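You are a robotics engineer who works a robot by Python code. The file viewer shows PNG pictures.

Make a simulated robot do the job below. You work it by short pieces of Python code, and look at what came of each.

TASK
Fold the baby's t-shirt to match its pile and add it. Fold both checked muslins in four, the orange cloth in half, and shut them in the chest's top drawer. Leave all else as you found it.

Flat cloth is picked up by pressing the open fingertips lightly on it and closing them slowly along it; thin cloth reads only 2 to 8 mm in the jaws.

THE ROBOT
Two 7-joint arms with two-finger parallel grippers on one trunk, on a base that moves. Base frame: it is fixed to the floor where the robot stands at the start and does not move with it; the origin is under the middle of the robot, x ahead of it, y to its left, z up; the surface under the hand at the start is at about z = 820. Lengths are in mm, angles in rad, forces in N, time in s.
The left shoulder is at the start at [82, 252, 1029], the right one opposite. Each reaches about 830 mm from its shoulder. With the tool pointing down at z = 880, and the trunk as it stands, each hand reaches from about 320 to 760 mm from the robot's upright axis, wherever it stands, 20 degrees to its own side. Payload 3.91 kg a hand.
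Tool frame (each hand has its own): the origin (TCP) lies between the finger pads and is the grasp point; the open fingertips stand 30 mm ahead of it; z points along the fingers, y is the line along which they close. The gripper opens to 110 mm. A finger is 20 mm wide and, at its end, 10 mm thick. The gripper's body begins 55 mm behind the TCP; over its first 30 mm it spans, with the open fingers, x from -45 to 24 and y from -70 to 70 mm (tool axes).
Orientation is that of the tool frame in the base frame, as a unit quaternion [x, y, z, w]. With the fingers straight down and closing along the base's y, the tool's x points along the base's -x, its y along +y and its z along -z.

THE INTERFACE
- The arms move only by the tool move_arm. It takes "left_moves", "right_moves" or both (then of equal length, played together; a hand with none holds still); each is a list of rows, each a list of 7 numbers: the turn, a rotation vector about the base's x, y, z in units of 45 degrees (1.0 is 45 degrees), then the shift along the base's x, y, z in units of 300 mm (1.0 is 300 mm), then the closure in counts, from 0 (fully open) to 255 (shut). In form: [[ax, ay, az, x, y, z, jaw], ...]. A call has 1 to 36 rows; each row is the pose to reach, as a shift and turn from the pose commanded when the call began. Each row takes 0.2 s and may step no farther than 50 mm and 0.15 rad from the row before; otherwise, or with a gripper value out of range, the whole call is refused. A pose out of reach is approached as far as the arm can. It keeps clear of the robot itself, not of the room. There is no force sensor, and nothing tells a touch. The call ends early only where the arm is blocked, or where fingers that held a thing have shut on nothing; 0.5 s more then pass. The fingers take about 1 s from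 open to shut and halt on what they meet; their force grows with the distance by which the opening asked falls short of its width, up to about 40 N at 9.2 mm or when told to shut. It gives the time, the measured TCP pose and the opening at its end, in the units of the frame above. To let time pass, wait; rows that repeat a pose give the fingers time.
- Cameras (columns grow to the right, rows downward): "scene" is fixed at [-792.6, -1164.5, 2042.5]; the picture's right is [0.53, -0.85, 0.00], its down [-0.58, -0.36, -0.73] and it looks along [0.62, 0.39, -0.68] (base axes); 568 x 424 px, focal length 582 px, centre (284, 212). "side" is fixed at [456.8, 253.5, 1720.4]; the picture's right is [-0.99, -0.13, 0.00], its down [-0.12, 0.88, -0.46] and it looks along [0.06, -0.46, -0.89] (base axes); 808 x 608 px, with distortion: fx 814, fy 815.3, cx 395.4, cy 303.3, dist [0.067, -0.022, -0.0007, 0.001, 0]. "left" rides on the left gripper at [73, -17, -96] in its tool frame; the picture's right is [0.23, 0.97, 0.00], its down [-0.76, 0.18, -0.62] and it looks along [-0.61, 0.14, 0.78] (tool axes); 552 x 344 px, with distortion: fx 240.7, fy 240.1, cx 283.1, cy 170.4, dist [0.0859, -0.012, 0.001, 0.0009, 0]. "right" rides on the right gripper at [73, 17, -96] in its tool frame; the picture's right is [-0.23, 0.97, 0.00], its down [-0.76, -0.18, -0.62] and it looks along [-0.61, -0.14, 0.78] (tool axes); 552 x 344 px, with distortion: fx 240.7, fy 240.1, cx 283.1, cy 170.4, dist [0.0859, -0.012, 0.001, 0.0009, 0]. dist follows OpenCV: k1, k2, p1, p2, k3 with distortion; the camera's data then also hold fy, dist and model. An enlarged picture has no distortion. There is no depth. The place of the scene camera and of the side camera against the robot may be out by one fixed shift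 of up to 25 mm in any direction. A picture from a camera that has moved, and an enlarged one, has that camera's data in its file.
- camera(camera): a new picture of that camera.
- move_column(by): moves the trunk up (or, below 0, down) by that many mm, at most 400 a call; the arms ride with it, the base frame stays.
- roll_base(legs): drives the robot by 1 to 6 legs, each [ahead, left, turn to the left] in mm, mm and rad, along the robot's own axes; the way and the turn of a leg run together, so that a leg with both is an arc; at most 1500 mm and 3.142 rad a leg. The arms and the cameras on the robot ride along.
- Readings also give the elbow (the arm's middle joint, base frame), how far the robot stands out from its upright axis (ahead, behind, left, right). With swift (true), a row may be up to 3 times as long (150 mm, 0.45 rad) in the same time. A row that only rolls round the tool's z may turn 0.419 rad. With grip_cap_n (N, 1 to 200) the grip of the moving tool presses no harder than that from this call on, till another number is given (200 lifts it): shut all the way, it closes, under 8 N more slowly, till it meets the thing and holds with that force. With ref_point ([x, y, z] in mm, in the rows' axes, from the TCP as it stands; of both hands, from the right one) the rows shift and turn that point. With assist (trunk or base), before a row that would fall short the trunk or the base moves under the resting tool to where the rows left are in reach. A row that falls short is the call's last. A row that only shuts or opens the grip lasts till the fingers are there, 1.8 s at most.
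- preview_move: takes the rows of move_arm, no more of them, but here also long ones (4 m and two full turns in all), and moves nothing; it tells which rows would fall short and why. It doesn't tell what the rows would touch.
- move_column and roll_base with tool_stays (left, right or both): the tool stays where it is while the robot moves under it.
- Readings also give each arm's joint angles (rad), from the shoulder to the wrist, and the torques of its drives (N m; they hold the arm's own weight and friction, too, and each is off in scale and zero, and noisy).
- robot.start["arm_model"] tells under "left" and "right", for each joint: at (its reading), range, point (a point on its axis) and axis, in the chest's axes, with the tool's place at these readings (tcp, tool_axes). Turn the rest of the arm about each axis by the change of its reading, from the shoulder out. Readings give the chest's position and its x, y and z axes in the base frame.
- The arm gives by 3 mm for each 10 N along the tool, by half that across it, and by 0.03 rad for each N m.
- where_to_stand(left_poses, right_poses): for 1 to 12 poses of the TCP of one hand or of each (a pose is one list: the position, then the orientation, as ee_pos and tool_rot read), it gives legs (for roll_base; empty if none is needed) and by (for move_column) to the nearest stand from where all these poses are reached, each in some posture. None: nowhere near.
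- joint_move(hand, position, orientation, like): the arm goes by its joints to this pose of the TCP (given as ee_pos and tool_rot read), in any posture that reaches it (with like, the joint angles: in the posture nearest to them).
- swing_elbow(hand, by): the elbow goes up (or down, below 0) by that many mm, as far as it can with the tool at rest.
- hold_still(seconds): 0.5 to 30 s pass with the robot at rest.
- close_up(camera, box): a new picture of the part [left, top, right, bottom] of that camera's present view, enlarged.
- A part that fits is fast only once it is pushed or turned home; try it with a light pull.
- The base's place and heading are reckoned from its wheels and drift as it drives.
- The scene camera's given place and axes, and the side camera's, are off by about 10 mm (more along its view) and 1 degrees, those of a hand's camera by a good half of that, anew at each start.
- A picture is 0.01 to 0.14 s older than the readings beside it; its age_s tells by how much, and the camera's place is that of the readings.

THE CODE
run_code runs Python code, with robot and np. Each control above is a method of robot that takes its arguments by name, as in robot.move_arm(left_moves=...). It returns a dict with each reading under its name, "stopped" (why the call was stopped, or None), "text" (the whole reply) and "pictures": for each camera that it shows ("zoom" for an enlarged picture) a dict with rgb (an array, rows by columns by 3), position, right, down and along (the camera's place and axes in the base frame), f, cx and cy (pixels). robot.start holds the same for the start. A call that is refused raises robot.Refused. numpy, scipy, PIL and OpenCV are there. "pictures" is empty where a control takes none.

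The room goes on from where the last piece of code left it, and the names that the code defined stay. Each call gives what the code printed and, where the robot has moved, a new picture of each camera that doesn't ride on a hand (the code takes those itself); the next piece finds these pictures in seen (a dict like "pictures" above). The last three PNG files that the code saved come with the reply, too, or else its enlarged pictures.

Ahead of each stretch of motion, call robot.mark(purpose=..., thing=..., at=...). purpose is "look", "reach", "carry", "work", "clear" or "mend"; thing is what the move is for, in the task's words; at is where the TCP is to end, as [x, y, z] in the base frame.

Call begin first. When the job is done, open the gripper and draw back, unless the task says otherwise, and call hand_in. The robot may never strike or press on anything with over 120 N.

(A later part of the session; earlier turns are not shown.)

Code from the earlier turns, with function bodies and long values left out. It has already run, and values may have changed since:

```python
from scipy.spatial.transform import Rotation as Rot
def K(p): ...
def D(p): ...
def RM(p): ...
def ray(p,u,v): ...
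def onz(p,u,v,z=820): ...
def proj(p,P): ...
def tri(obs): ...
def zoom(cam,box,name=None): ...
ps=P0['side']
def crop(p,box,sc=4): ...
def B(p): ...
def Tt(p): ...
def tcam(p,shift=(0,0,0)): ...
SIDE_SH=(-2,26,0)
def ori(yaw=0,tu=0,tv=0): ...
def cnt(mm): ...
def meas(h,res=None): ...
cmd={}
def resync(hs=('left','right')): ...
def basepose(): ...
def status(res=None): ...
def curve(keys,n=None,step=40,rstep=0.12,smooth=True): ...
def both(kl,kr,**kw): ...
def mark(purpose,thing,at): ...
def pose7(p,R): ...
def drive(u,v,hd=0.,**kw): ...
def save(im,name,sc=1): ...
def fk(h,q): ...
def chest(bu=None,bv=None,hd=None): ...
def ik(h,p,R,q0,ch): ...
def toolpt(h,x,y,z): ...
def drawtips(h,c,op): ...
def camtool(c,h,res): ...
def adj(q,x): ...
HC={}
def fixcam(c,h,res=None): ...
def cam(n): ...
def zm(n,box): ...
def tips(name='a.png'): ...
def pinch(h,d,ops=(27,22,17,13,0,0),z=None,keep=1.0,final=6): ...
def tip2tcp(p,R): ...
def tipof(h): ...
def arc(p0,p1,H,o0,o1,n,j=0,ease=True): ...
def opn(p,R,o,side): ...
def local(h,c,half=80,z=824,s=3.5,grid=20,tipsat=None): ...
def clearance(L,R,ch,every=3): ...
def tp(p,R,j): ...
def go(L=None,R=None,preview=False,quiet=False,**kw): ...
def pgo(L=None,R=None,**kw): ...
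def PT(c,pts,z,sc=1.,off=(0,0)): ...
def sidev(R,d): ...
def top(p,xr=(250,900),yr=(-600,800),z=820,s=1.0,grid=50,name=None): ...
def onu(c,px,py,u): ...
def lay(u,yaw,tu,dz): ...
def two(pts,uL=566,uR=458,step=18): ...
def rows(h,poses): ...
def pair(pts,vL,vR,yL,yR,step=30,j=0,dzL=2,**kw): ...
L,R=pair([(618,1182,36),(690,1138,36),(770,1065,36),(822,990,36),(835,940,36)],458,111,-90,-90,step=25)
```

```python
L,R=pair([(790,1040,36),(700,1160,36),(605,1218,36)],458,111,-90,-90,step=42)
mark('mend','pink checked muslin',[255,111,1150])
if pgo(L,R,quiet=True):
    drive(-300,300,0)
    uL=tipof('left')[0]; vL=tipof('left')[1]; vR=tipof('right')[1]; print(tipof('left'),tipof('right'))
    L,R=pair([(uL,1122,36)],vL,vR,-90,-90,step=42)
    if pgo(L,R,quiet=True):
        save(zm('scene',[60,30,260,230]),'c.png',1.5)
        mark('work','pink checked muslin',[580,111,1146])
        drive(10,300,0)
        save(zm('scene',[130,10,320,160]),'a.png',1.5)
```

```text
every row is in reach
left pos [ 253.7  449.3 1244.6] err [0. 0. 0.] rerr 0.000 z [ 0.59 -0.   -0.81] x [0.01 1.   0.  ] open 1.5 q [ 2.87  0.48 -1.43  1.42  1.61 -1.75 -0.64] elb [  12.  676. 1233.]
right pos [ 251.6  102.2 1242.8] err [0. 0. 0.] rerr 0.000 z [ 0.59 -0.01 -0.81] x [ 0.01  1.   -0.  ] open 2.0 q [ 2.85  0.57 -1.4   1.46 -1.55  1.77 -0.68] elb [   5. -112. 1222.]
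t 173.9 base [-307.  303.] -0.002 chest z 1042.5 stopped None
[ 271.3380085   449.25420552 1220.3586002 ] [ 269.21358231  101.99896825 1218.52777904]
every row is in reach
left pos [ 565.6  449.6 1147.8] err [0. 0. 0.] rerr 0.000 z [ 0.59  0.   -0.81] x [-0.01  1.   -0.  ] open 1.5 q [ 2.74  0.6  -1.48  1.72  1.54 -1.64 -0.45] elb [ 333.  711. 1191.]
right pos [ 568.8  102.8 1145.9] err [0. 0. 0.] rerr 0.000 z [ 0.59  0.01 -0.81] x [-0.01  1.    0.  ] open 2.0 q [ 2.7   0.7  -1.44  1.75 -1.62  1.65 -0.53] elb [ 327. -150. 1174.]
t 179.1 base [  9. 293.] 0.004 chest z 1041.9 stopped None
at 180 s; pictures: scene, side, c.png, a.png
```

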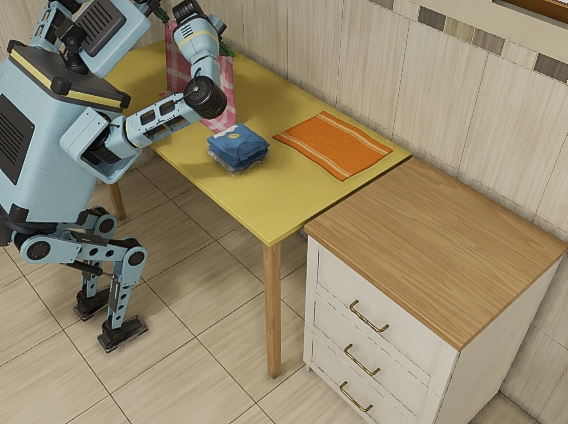

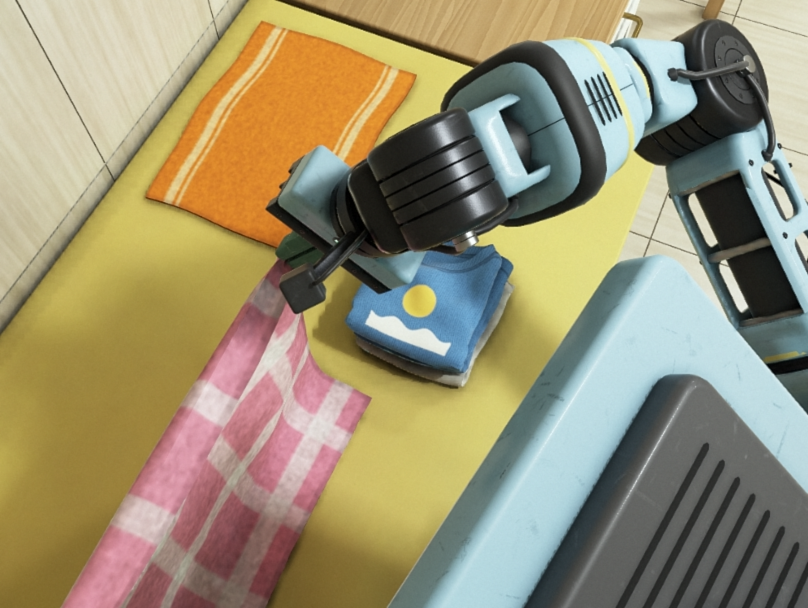

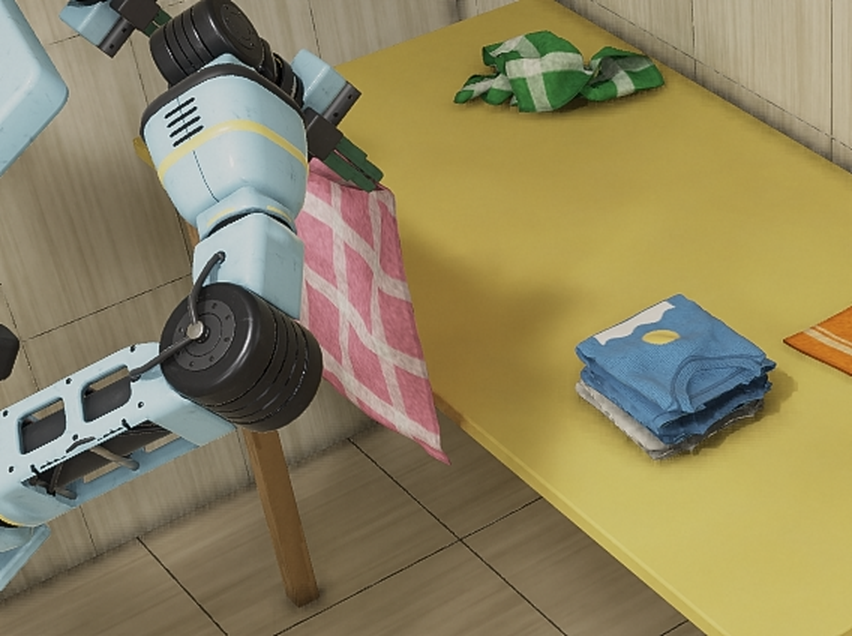

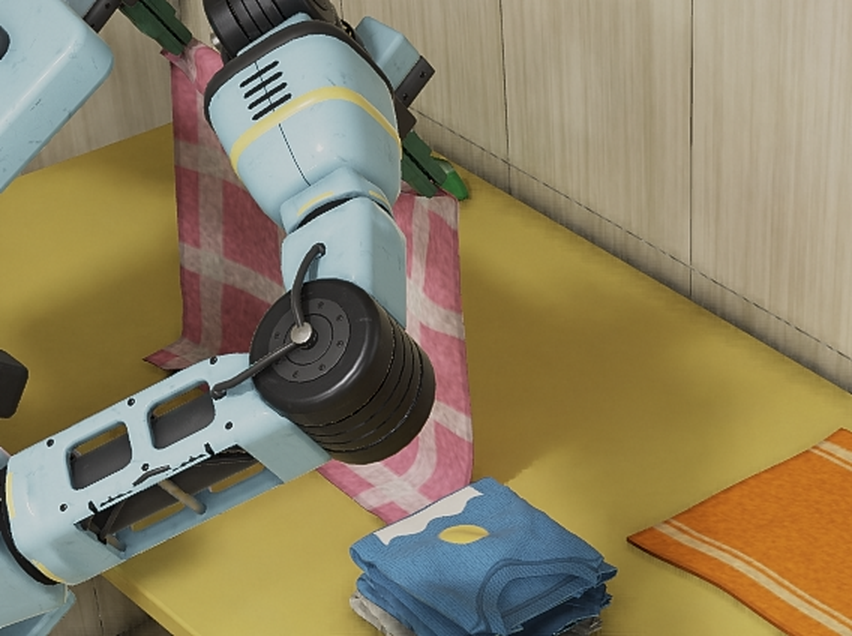

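```python
L,R=pair([(660,1055,35),(730,985,33),(755,940,30)],450,103,-90,-90,step=25)
mark('work','pink checked muslin',R[-1][0])
if pgo(L,R):
    cl=cam('left');cr=cam('right');cs=cam('side');save(np.concatenate([cl['rgb'],cr['rgb']],1),'b.png',1.4)
    save(np.concatenate([top(c,xr=(450,900),yr=(20,560),z=822,s=1.2) for c in(cl,cs)],1),'a.png')
    z=zm('scene',[130,40,290,160]);save(z,'c.png',1.5)
```

```text
every row is in reach
left pos [739.9 450.  967.5] err [-0.1  0.  -0.5] rerr 0.002 z [ 0.5   0.   -0.87] x [-0.  1.  0.] open 1.5 q [ 2.36  0.37 -1.6   1.14  1.35 -1.31 -0.77] elb [ 405.  640. 1093.]
right pos [739.4 102.6 965.9] err [-0.6 -0.4 -0.1] rerr 0.004 z [ 0.5  -0.   -0.86] x [ 0.  1. -0.] open 2.0 q [ 2.34  0.47 -1.56  1.2  -1.82  1.32 -0.81] elb [ 400.  -81. 1085.]
t 183.2 base [  9. 293.] 0.004 chest z 1042.1 stopped None
at 183 s; pictures: scene, side, b.png, a.png, c.png
```

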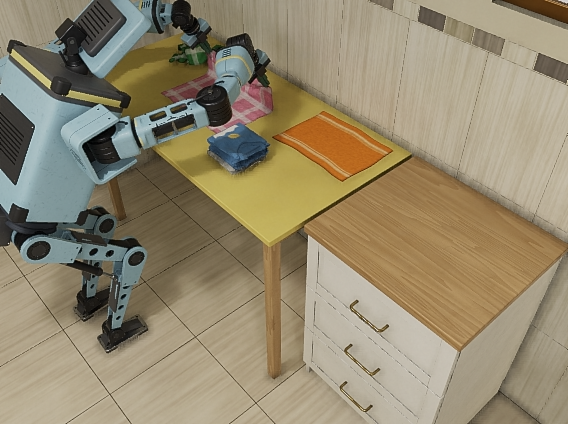

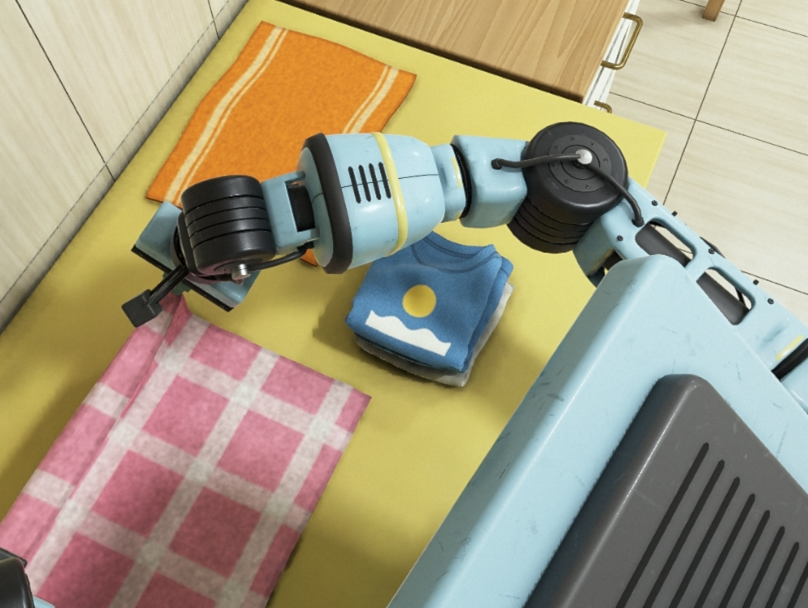

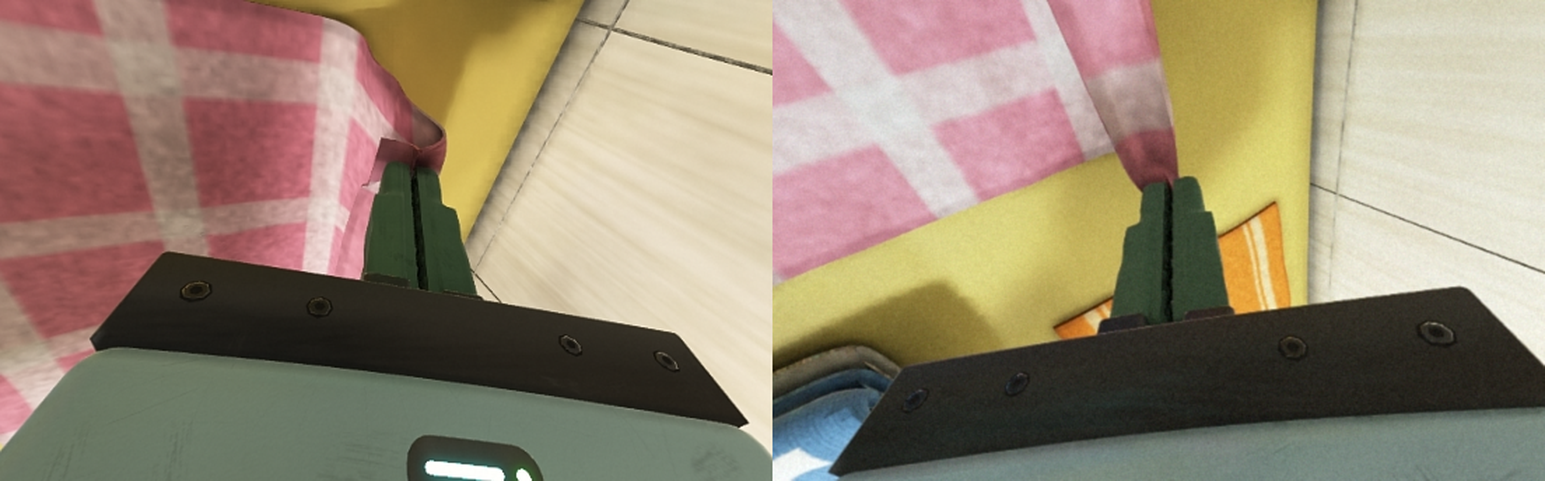

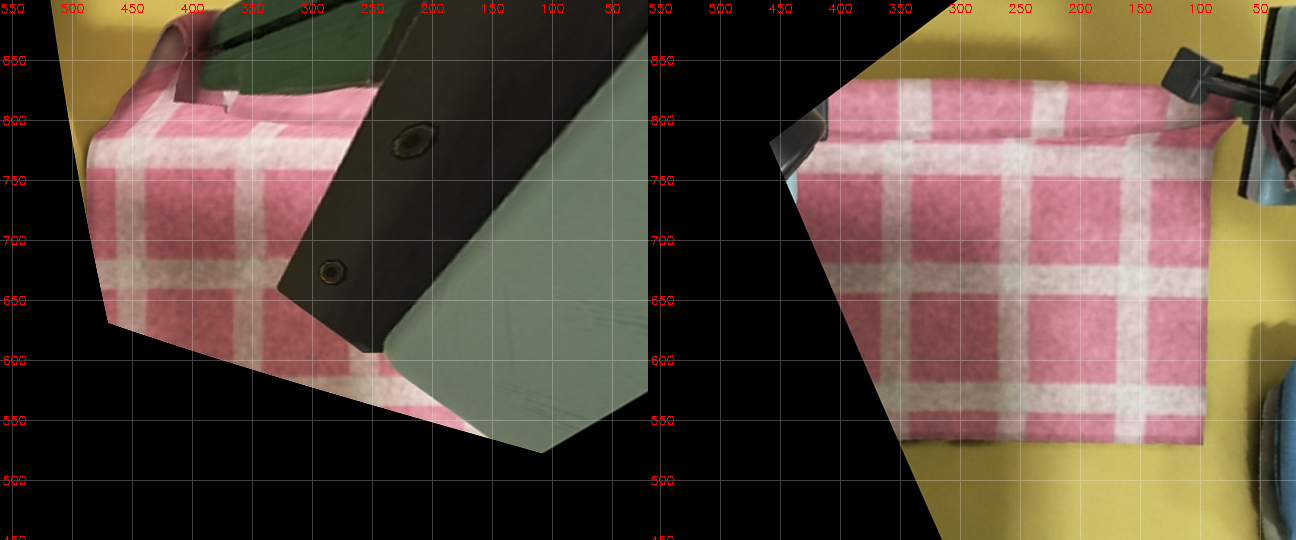

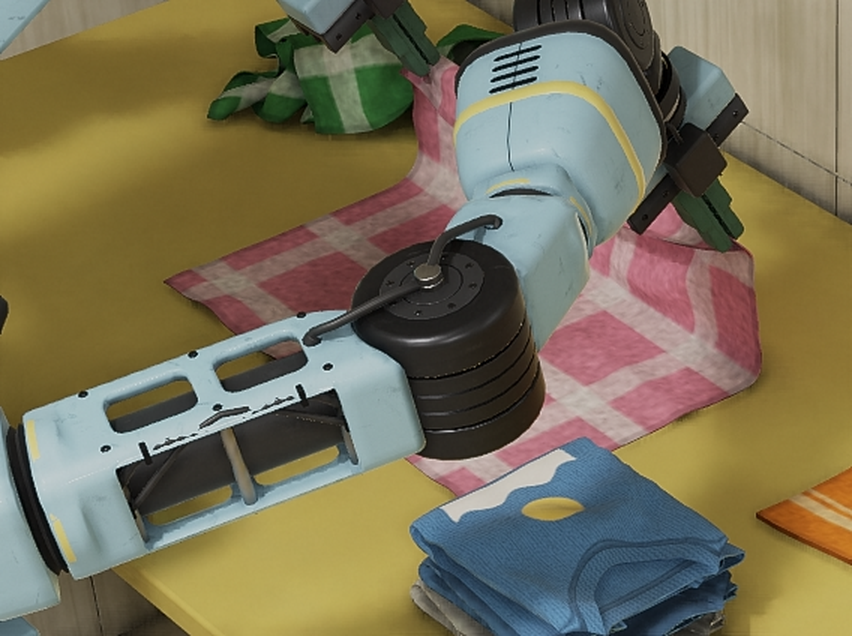

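```python
pts=[(700,938,24),(645,922,17),(602,885,10),(580,852,5),(576,836,3)]
kl=[cmd['left']]+[tp([u+(4 if i>1 else 0),463 if i>0 else 457,z+3],ori(-90,tu),0) for i,(u,z,tu) in enumerate(pts)]
kr=[cmd['right']]+[tp([u-(7 if i>1 else 0),114 if i>0 else 109,z],ori(-90,tu),0) for i,(u,z,tu) in enumerate(pts)]
L,R=both(kl,kr,step=22)
mark('work','pink checked muslin',R[-1][0])
if pgo(L,R):
    cl=cam('left');cr=cam('right');cs=cam('side');save(np.concatenate([cl['rgb'],cr['rgb']],1),'b.png',1.4)
    save(np.concatenate([top(cl,xr=(490,790),yr=(300,540),z=823,s=2,grid=20),top(cr,xr=(490,790),yr=(60,240),z=823,s=2,grid=20),top(cs,xr=(490,790),yr=(60,400),z=823,s=2,grid=20)],1),'a.png')
```

```text
every row is in reach
left pos [577.7 462.8 868.7] err [-0.7 -0.2 -0.3] rerr 0.007 z [ 0.06  0.   -1.  ] x [-0.  1.  0.] open 1.5 q [ 2.29  0.59 -1.66  1.62  1.62 -1.51 -0.55] elb [ 380.  708. 1064.]
right pos [565.9 114.2 866.2] err [-1.6  0.2  0.2] rerr 0.005 z [ 0.06  0.   -1.  ] x [-0.  1.  0.] open 1.8 q [ 2.26  0.66 -1.62  1.7  -1.55  1.54 -0.53] elb [ 376. -136. 1055.]
t 185.7 base [  9. 293.] 0.004 chest z 1042.3 stopped None
at 186 s; pictures: scene, side, b.png, a.png
```

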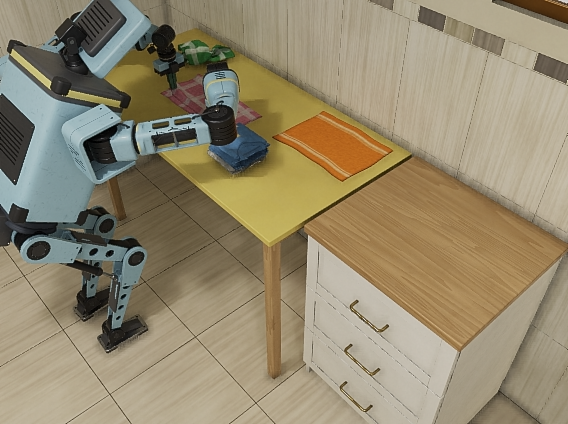

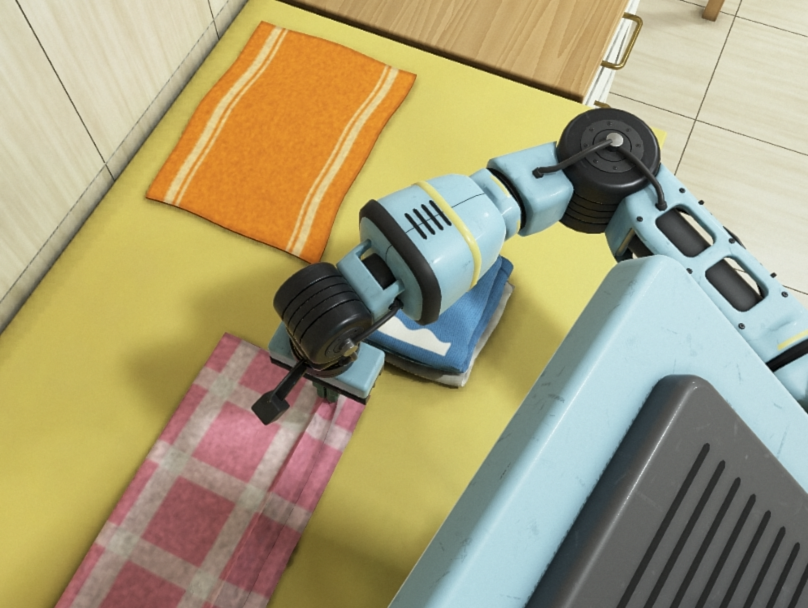

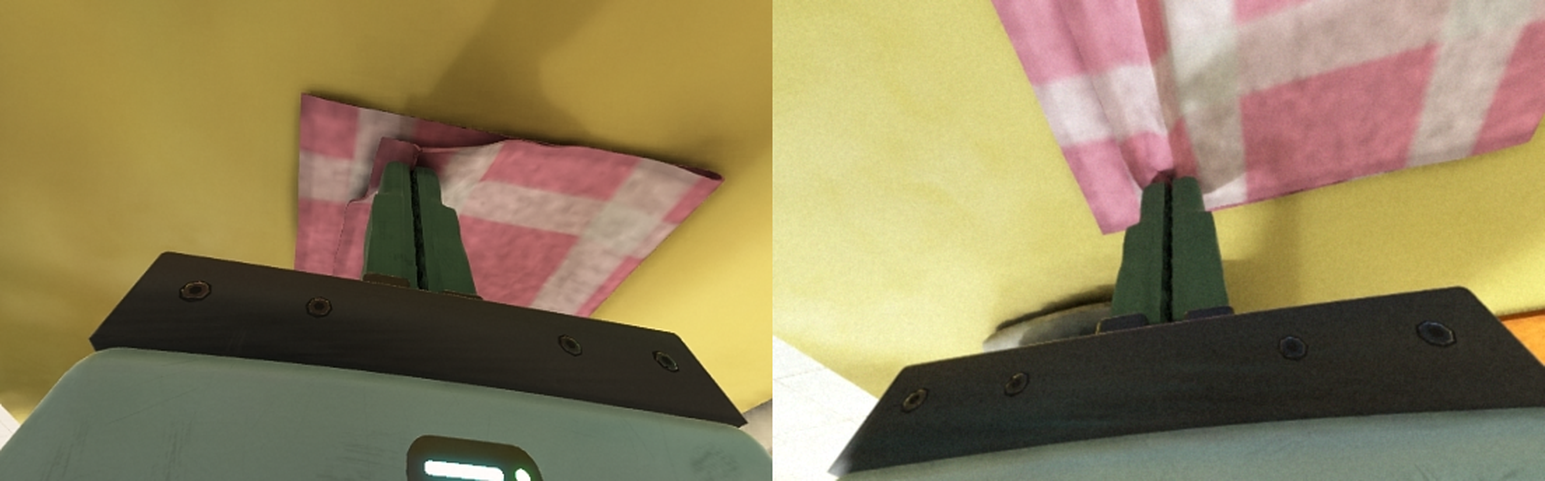

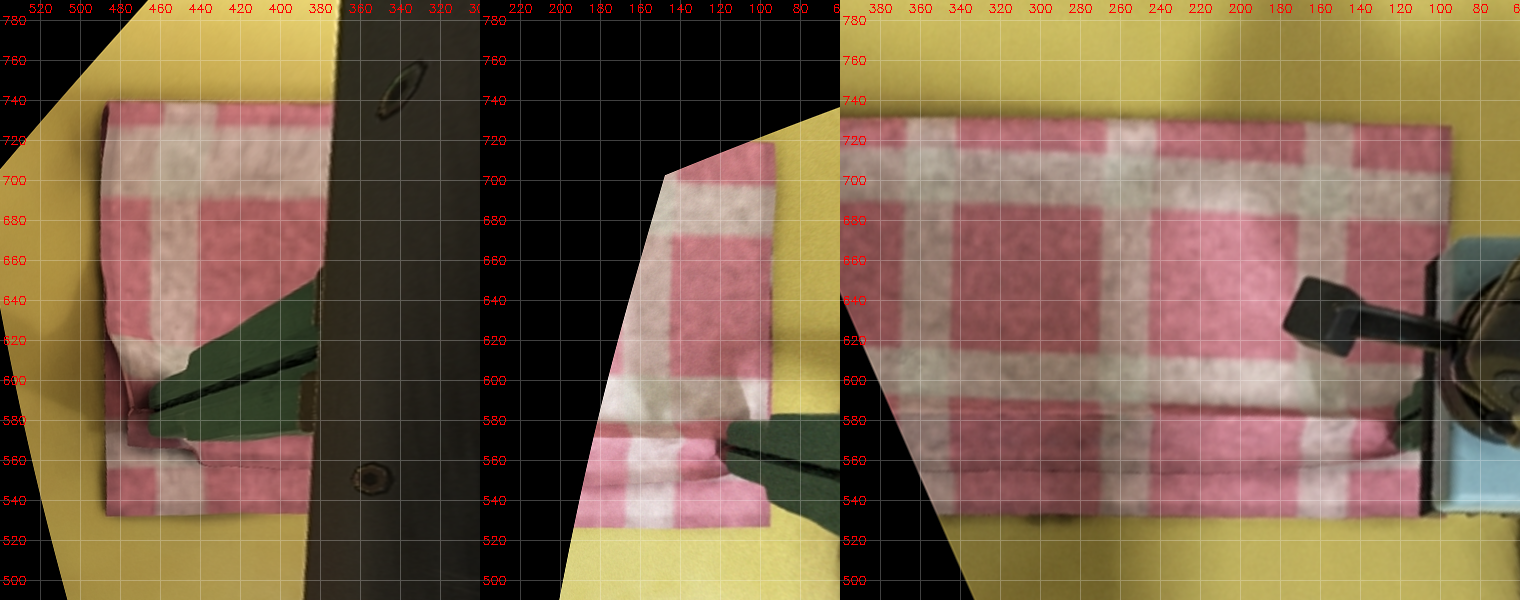

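```python
oV=ori(-90)
L=[tp([572,465,836],ori(-90,2),0),tp([565,466,830],oV,0),tp([564,466,825.5],oV,0),tp([558,466,825],oV,14),tp([552,466,825],oV,26),tp([552,466,828],oV,26),tp([552,466,845],oV,26)]
R=[tp([564,114,833],ori(-90,2),0),tp([559,114,827],oV,0),tp([558,114,823],oV,0),tp([552,114,822.5],oV,14),tp([546,114,822.5],oV,26),tp([546,114,826],oV,26),tp([546,114,843],oV,26)]
mark('work','pink checked muslin',R[2][0])
go(L[:3],R[:3])
mark('clear','pink checked muslin',[560,114,940])
L2,R2=both([L[-1],tp([570,460,915],ori(-90),26)],[R[-1],tp([560,114,915],ori(-80),26)],step=40)
go(L[3:]+L2,R[3:]+R2)
cl=cam('left');cr=cam('right');cs=cam('side');save(np.concatenate([cl['rgb'],cr['rgb']],1),'b.png',1.4)
save(np.concatenate([top(cl,xr=(490,790),yr=(300,540),z=823,s=2,grid=20),top(cr,xr=(490,790),yr=(60,240),z=823,s=2,grid=20),top(cs,xr=(490,790),yr=(60,400),z=823,s=2,grid=20)],1),'a.png')
```

```text
left pos [564.  466.  857.5] err [-0. -0.  2.] rerr 0.006 z [ 0.01  0.   -1.  ] x [-0.  1.  0.] open 1.5 q [ 2.26  0.61 -1.66  1.65  1.65 -1.53 -0.54] elb [ 378.  713. 1057.]
right pos [557.6 114.5 857.7] err [-0.4  0.5  4.7] rerr 0.007 z [ 0.01 -0.   -1.  ] x [ 0.  1. -0.] open 1.8 q [ 2.24  0.65 -1.62  1.7  -1.52  1.55 -0.53] elb [ 376. -136. 1050.]
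t 186.8 base [  9. 293.] 0.004 chest z 1042.3 stopped None
left pos [569.1 460.4 945.2] err [-0.9  0.4  0.2] rerr 0.006 z [ 0.01  0.   -1.  ] x [-0.  1.  0.] open 26.5 q [ 2.39  0.57 -1.59  1.57  1.76 -1.67 -0.57] elb [ 378.  701. 1098.]
right pos [558.4 113.6 945.3] err [-1.6 -0.4  0.3] rerr 0.005 z [ 0.  0. -1.] x [-0.17  0.99  0.  ] open 25.8 q [ 2.37  0.64 -1.55  1.64 -1.4   1.7  -0.72] elb [ 374. -131. 1090.]
t 188.9 base [  9. 293.] 0.004 chest z 1043.2 stopped None
at 189 s; pictures: scene, side, b.png, a.png
```

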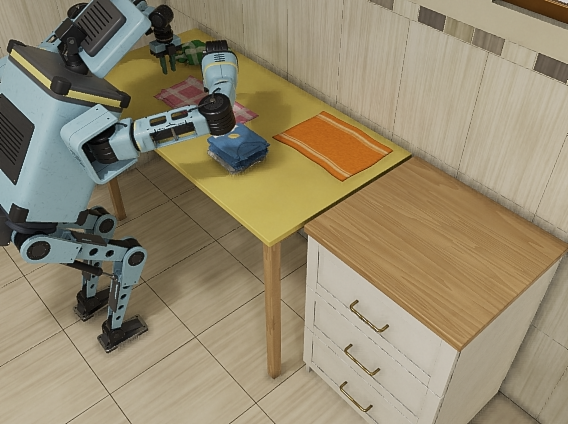

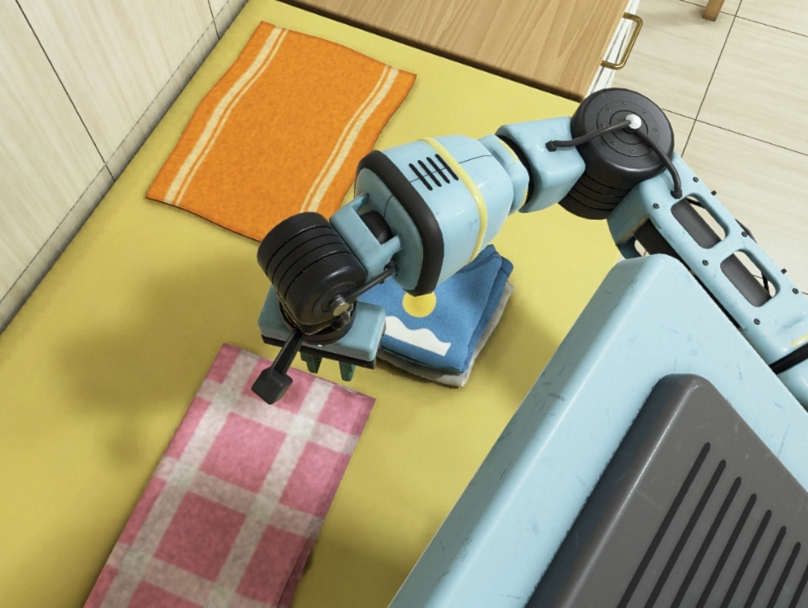

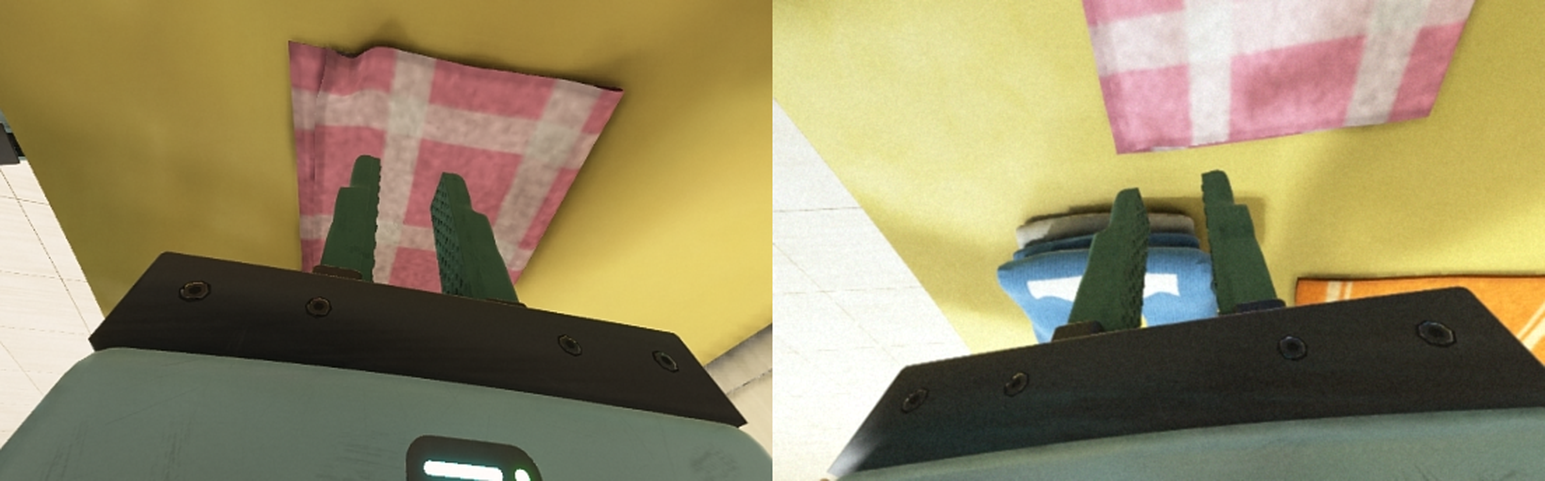

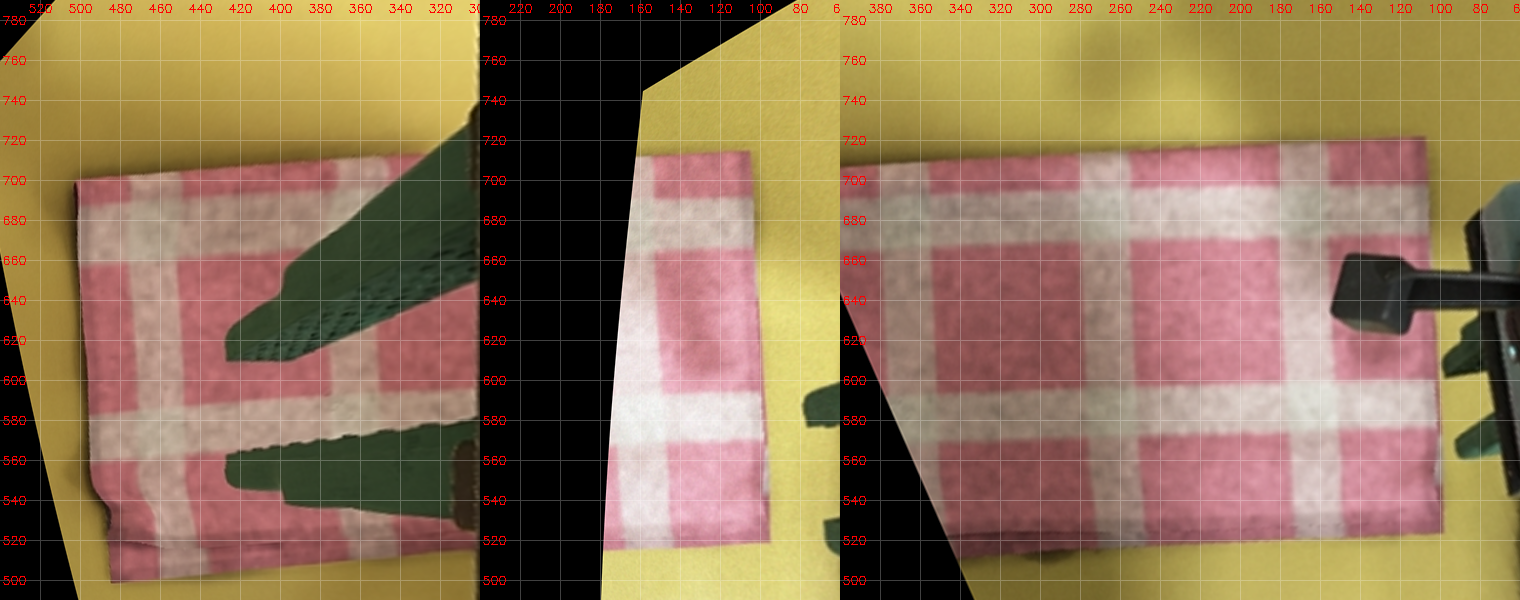

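```python
SCENE_SH=(6,25,0)
def cam(n):
    c=tcam(robot.camera(camera=n)['pictures'][n],{'side':SIDE_SH,'scene':SCENE_SH}.get(n,(0,0,0)))
    return fixcam(c,n) if n in HC else c
def zm(n,box):
    c=tcam(robot.close_up(camera=n,box=[int(b) for b in box])['pictures']['zoom'],{'side':SIDE_SH,'scene':SCENE_SH}.get(n,(0,0,0)))
    return fixcam(c,n) if n in HC else c
za=zm('scene',[295,210,470,400]); zs=zm('side',[560,0,700,140])
save(za,'a.png',2); save(zs,'b.png')
```

```text
at 189 s; pictures: a.png, b.png
```

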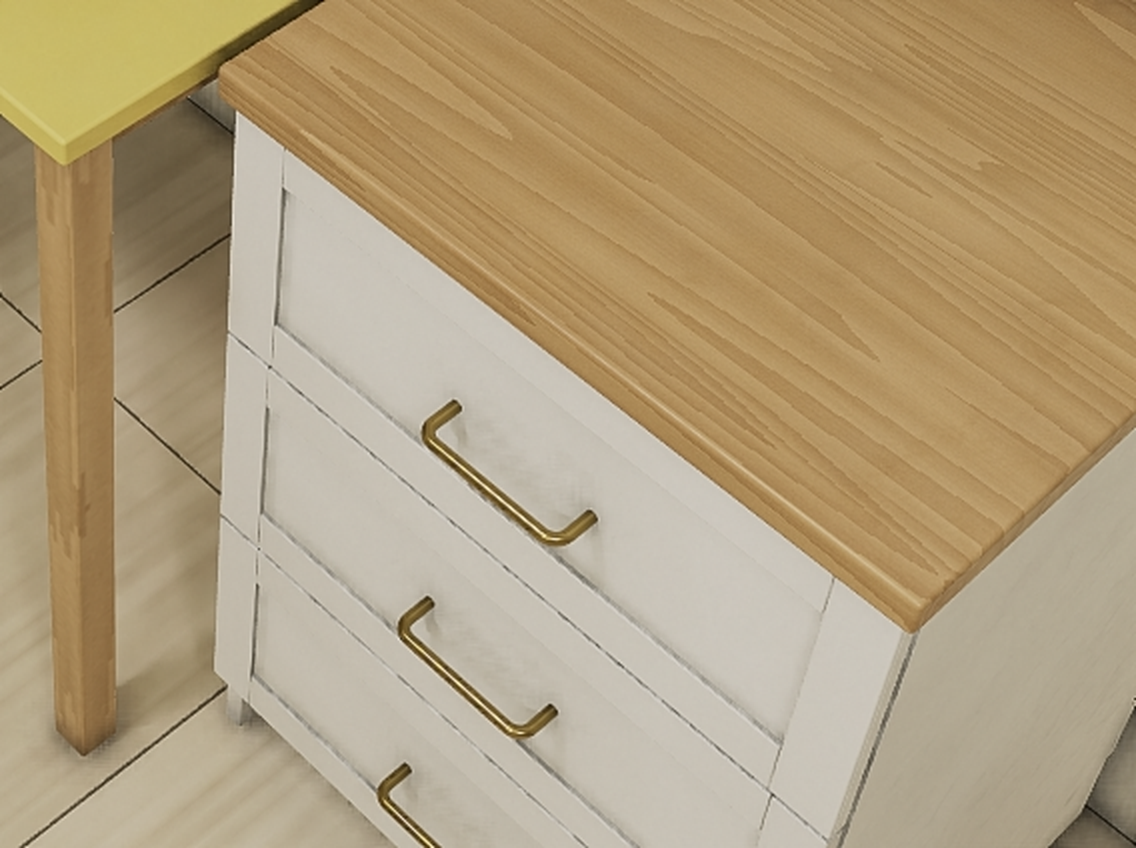

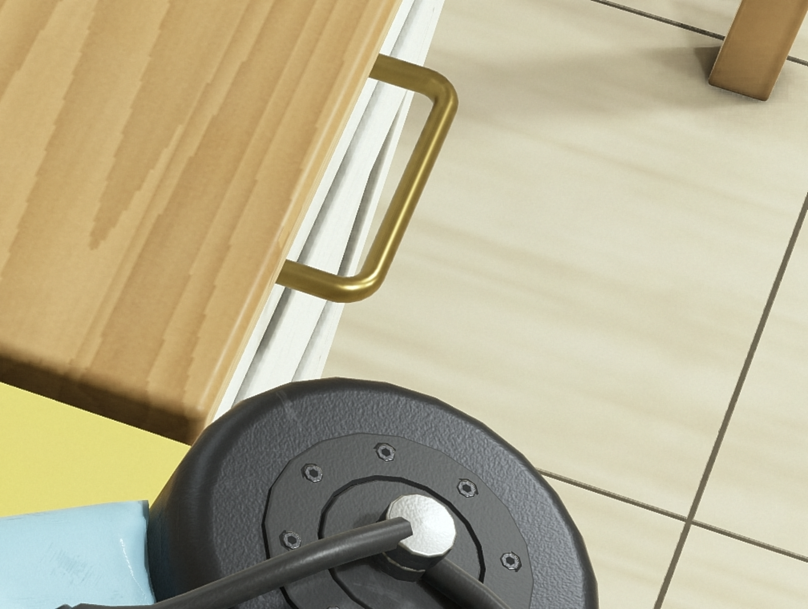

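```python
hl=tri([(za,421/2,433/2),(zs,361,297)]); hr=tri([(za,556/2,546/2),(zs,453,85)]); print(hl,hr)
zh=(hl[0][2]+hr[0][2])/2
print('posts',onz(za,457/2,405/2,zh).round(),onz(za,591/2,516/2,zh).round())
uf=onz(za,457/2,405/2,zh)[0]
for nm,q in dict(tl=(237,112),bl=(229,333),tr=(908,632),br=(832,843),top_fl=(220,68),top_fr=(925,603)).items(): print(nm,onu(za,q[0]/2,q[1]/2,uf-8),onu(za,q[0]/2,q[1]/2,uf-20))
sc=cam('scene');print([onz(sc,*q,795).round() for q in[(305,224),(459,346),(567,249)]], onz(sc,269,243.5,820).round(),onz(sc,273,379,0).round())
ps_=tcam(ps,SIDE_SH); cs=cam('side'); print('leg',onz(cs,710,18,0).round())
```

```text
(array([ 420.35001696, -656.71588394,  669.6561899 ]), [1.3539816337455663, 1.3539816337455342]) (array([ 418.74145683, -776.18854211,  672.34268041]), [2.1090200756434454, 2.109020075643497])
posts [ 453. -657.  671.] [ 451. -775.  671.]
tl [ 445. -448.  795.] [ 433. -460.  812.]
bl [ 445. -449.  565.] [ 433. -461.  585.]
tr [ 445. -993.  795.] [ 433. -998.  812.]
br [ 445. -994.  564.] [ 433. -998.  584.]
top_fl [ 445. -431.  823.] [ 433. -443.  840.]
top_fr [ 445. -996.  827.] [  433. -1001.   844.]
[array([ 469., -407.,  795.]), array([ 459., -984.,  795.]), array([ 971., -994.,  795.])] [ 318. -415.  820.] [ 351. -379.    0.]
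leg [  282. -1610.     0.]
at 189 s; pictures: none, as the robot has not moved
```

```python
mark('reach',"chest's top drawer",[406,-716,673])
drive(-320,-475,0)
oH=ori(-90,82)
R=curve([cmd['right'],([240,-690,820],ori(-88,40),40),([290,-716,700],ori(-90,76),44),([340,-716,683],oH,44)],step=42,rstep=.14)
if pgo(None,R):
    cr=cam('right');save(cr,'a.png',2)
```

```text
left pos [ 241.8 -299.6  944.8] err [0. 0. 0.] rerr 0.000 z [ 0.01  0.   -1.  ] x [0. 1. 0.] open 26.5 q [ 2.39  0.57 -1.59  1.57  1.76 -1.67 -0.57] elb [  52.  -57. 1098.]
right pos [ 229.7 -646.   945.4] err [0. 0. 0.] rerr 0.000 z [ 0.  0. -1.] x [-0.17  0.99  0.  ] open 25.8 q [ 2.37  0.63 -1.55  1.64 -1.4   1.7  -0.72] elb [  45. -889. 1090.]
t 195.8 base [-319. -466.] -0.003 chest z 1042.9 stopped None
right hand would fall short: row 7, 8, 9, 10, 11 (row 7: joint 5 at its end (1 is at the shoulder); short by 7.0 mm and 0.035 rad; another posture of the arm reaches the last pose; with assist the robot looks for a place from which the rows are in reach)
at 196 s; pictures: scene, side
```

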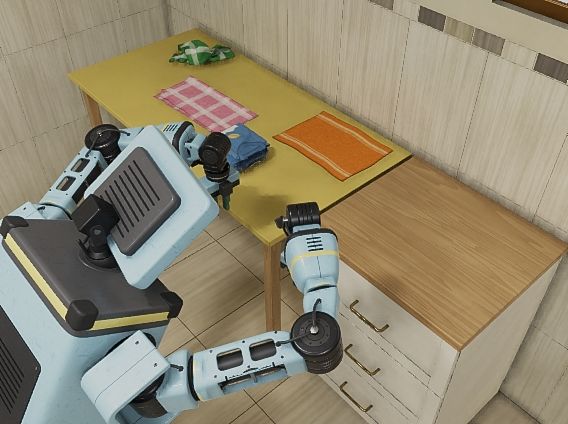

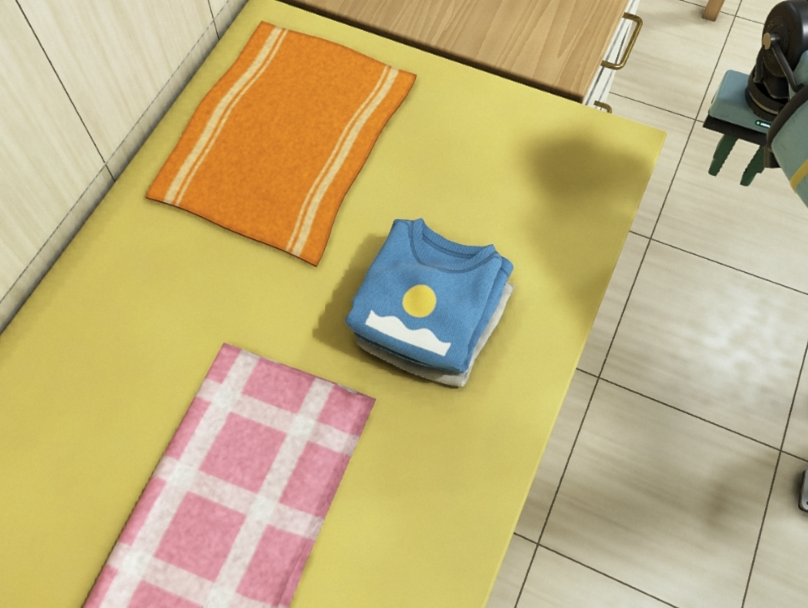

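```python
bar=np.array([420,-716,671.])
for tu in(70,62,55):
    oH=ori(-90,tu); zf=oH.apply([0,0,1]); g=bar-15*zf
    R=curve([cmd['right'],([280,-695,830],ori(-88,35),34),(g-70*zf,oH,32),(g,oH,32)],step=42,rstep=.14)+curve([(g,oH,32),(g-[340,0,0],oH,32)],step=45)
    print(tu,len(R)); go(None,R,preview=True)
```

```text
70 19
right hand would fall short: row 8, 9, 10, 11, 12, 13, 14, 15, 16, 17, 18, 19 (row 8: joint 5 at its end (1 is at the shoulder); short by 29.0 mm and 0.122 rad; another posture of the arm reaches the last pose; with assist the robot looks for a place from which the rows are in reach)
62 18
right hand would fall short: row 8, 9, 10, 11, 12, 13, 14, 15, 16, 17, 18 (row 8: joint 5 at its end (1 is at the shoulder); short by 30.0 mm and 0.122 rad; another posture of the arm reaches the last pose; with assist the robot looks for a place from which the rows are in reach)
55 18
right hand would fall short: row 9, 10, 11, 12, 13, 14, 15, 16, 17, 18 (row 9: joint 5 at its end (1 is at the shoulder); short by 32.0 mm and 0.035 rad; another posture of the arm reaches the last pose; with assist the robot looks for a place from which the rows are in reach)
at 196 s; pictures: scene, side
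```

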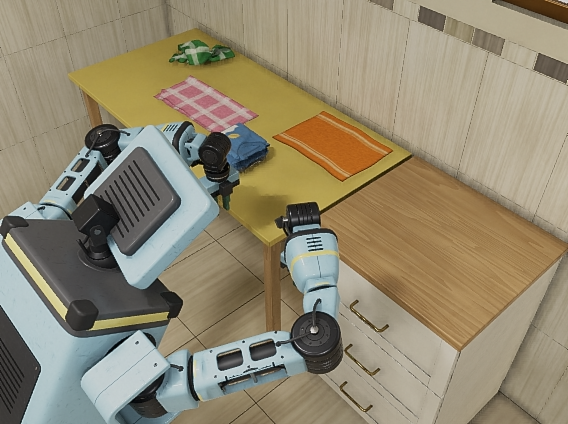

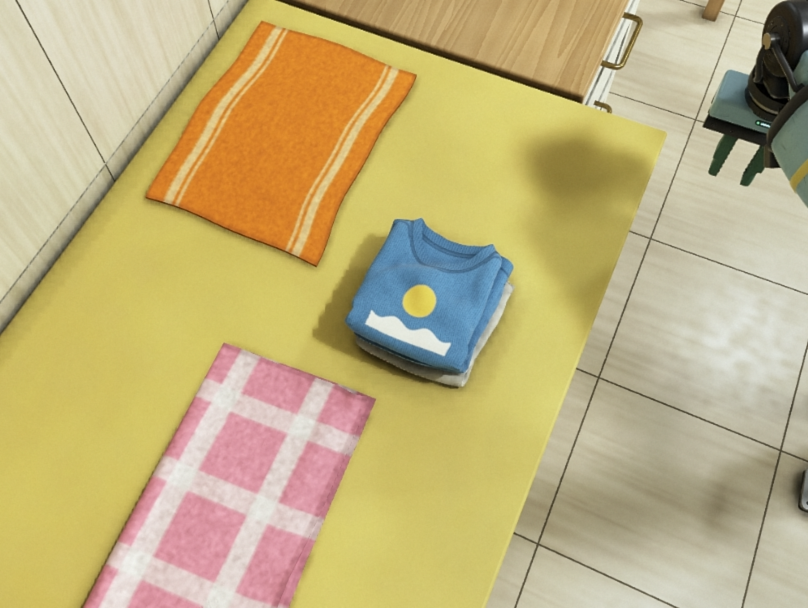

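```python
def oHd(tu,inw): return Rot.from_euler('z',np.radians(inw))*ori(-90,tu)
for tu,inw in((75,25),(75,35),(65,30),(85,35)):
    oH=oHd(tu,inw); zf=oH.apply([0,0,1]); g=bar-13*zf
    R=curve([cmd['right'],([280,-700,830],Rot.from_euler('z',np.radians(inw+15))*ori(-90,40),34),(g-70*zf,oH,36),(g,oH,36)],step=42,rstep=.14)
    R2=curve([(g,oH,32),(g-[340,0,0],oH,32)],step=45)
    print(tu,inw,len(R)); go(None,R+R2,preview=True)
```

```text
75 25 13
every row is in reach
75 35 14
every row is in reach
65 30 12
every row is in reach
85 35 15
right hand would fall short: row 13, 14, 15, 16, 17, 22, 23 (row 13: joint 7 at its end (1 is at the shoulder); short by 6.0 mm and 0.035 rad; another posture of the arm reaches the last pose; with assist the robot looks for a place from which the rows are in reach)
at 196 s; pictures: scene, side
```

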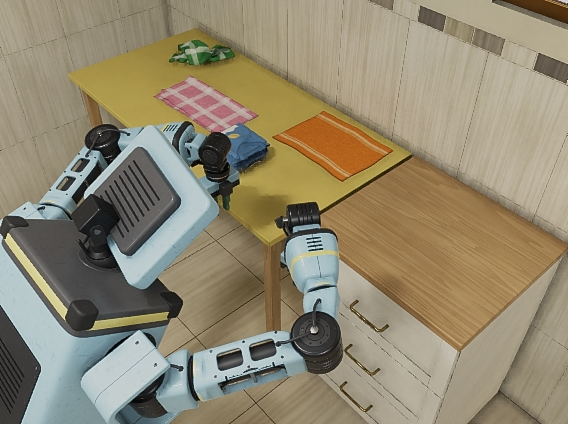

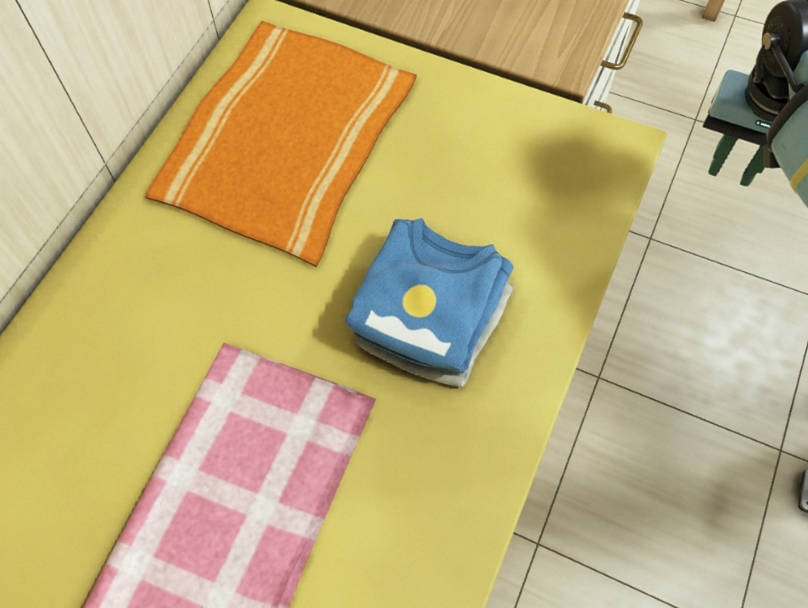

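```python
oH=ori(-90,73)*Rot.from_euler('y',np.radians(26)); zf=oH.apply([0,0,1]); g=bar-13*zf; print(zf,oH.apply([0,1,0]))
R=curve([cmd['right'],([280,-700,830],Rot.from_euler('z',np.radians(40))*ori(-90,40),34),(g-62*zf,oH,40)],step=42,rstep=.14)
R2=curve([R[-1],(g,oH,40)])+curve([(g,oH,32),(g-[360,0,0],oH,32)],step=45)
if go(None,R+R2,preview=True):
    go(None,R); cr=cam('right');save(cr,'a.png',2); save(zm('side',[560,0,740,140]),'b.png')
```

```text
[ 0.85952102  0.43837115 -0.26278195] [2.92371705e-01 3.88578059e-16 9.56304756e-01]
every row is in reach
left pos [ 241.9 -299.1  944.9] err [0.1 0.5 0.1] rerr 0.003 z [ 0.01 -0.   -1.  ] x [ 0.  1. -0.] open 26.5 q [ 2.39  0.57 -1.59  1.57  1.76 -1.67 -0.57] elb [  53.  -57. 1098.]
right pos [ 354.9 -749.   690.5] err [-0.6 -0.1 -0.2] rerr 0.005 z [ 0.86  0.44 -0.27] x [-0.42  0.9   0.12] open 39.8 q [ 1.21  0.82 -0.99  1.39 -2.67 -0.01 -0.92] elb [ -79. -941.  841.]
t 198.7 base [-319. -466.] -0.003 chest z 1042.8 stopped None
at 199 s; pictures: scene, side, a.png, b.png
```

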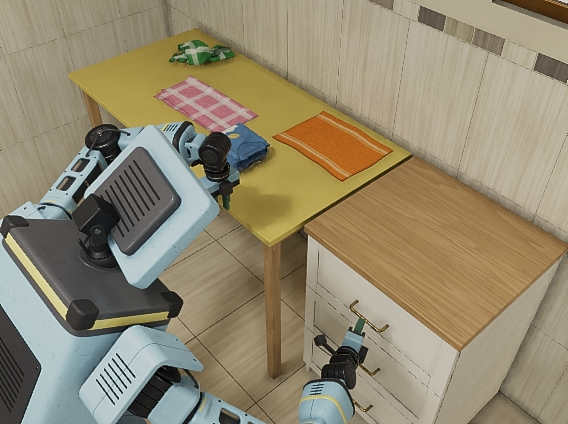

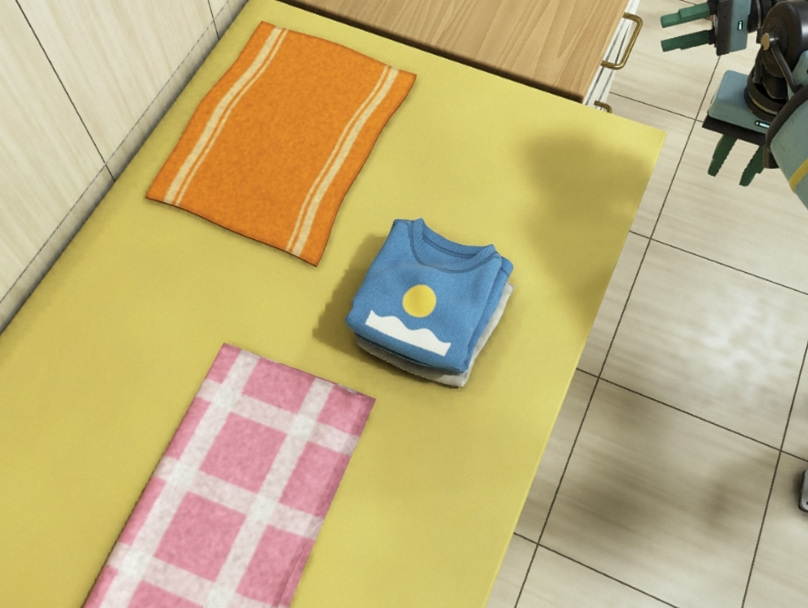

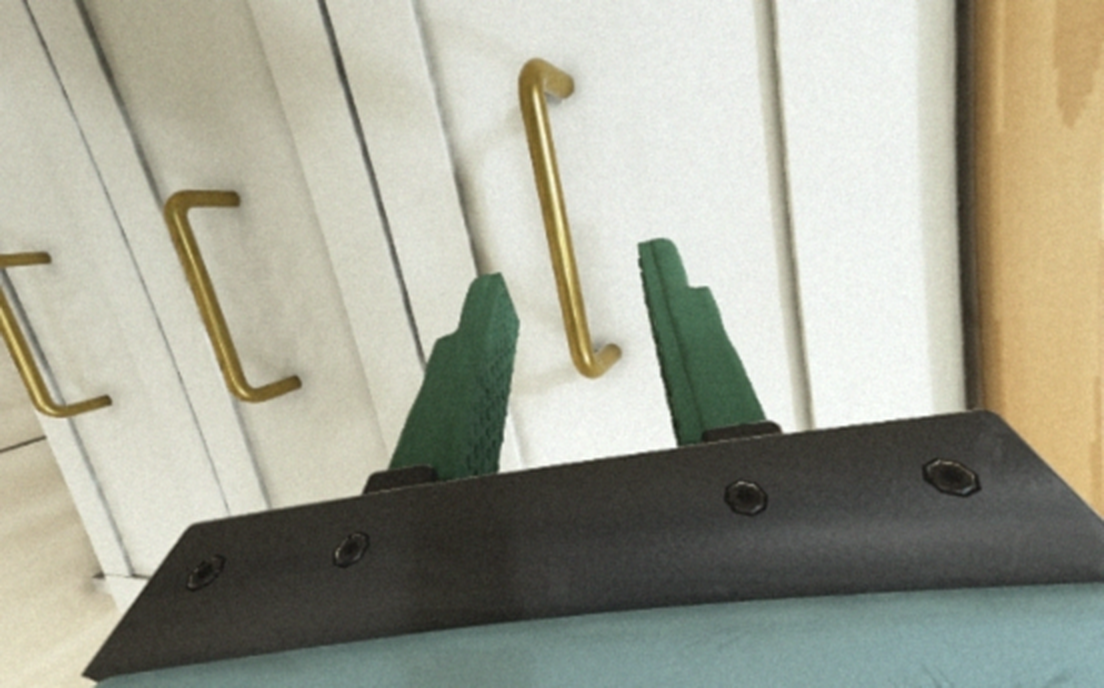

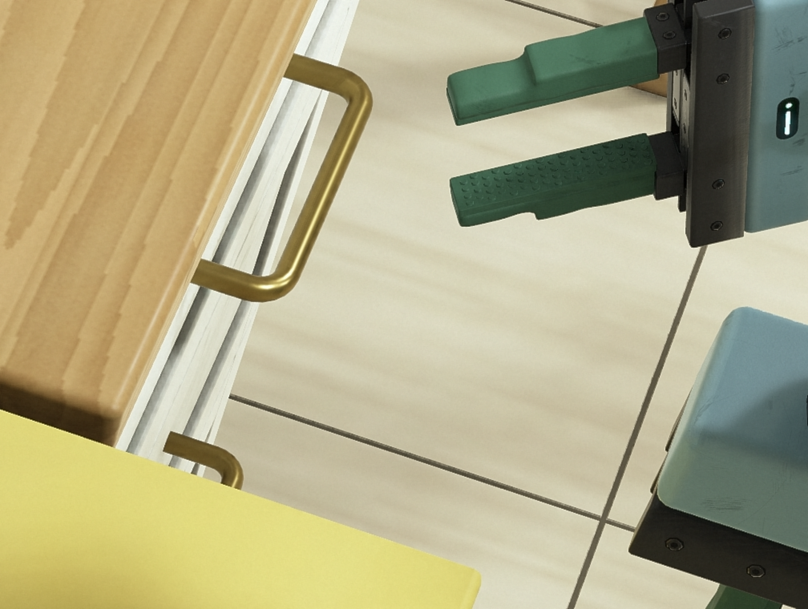

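```python
zs=zm('side',[560,0,740,140])
print([proj(zs,toolpt('right',x,y,30))[0].round().tolist() for y in(-20,20) for x in(-10,10)])
print(tri([(cr,533/2,66/2),(zs,272,292)]),tri([(cr,590/2,370/2),(zs,362,90)]))
print((proj(cr,[[420,-657,671],[420,-776,671],[452,-657,671],[452,-776,671]])*2).round())
```

```text
[[439.0, 191.0], [449.0, 224.0], [437.0, 109.0], [447.0, 142.0]]
(array([ 423.29684943, -661.87601082,  665.87312869]), [0.8959470906556753, 0.895947090655625]) (array([ 421.79924482, -777.7627025 ,  665.81068816]), [2.466742245099995, 2.466742245099899])
[[541.  44.]
 [605. 370.]
 [575.  66.]
 [626. 347.]]
at 199 s; pictures: 368_zoom.png
```

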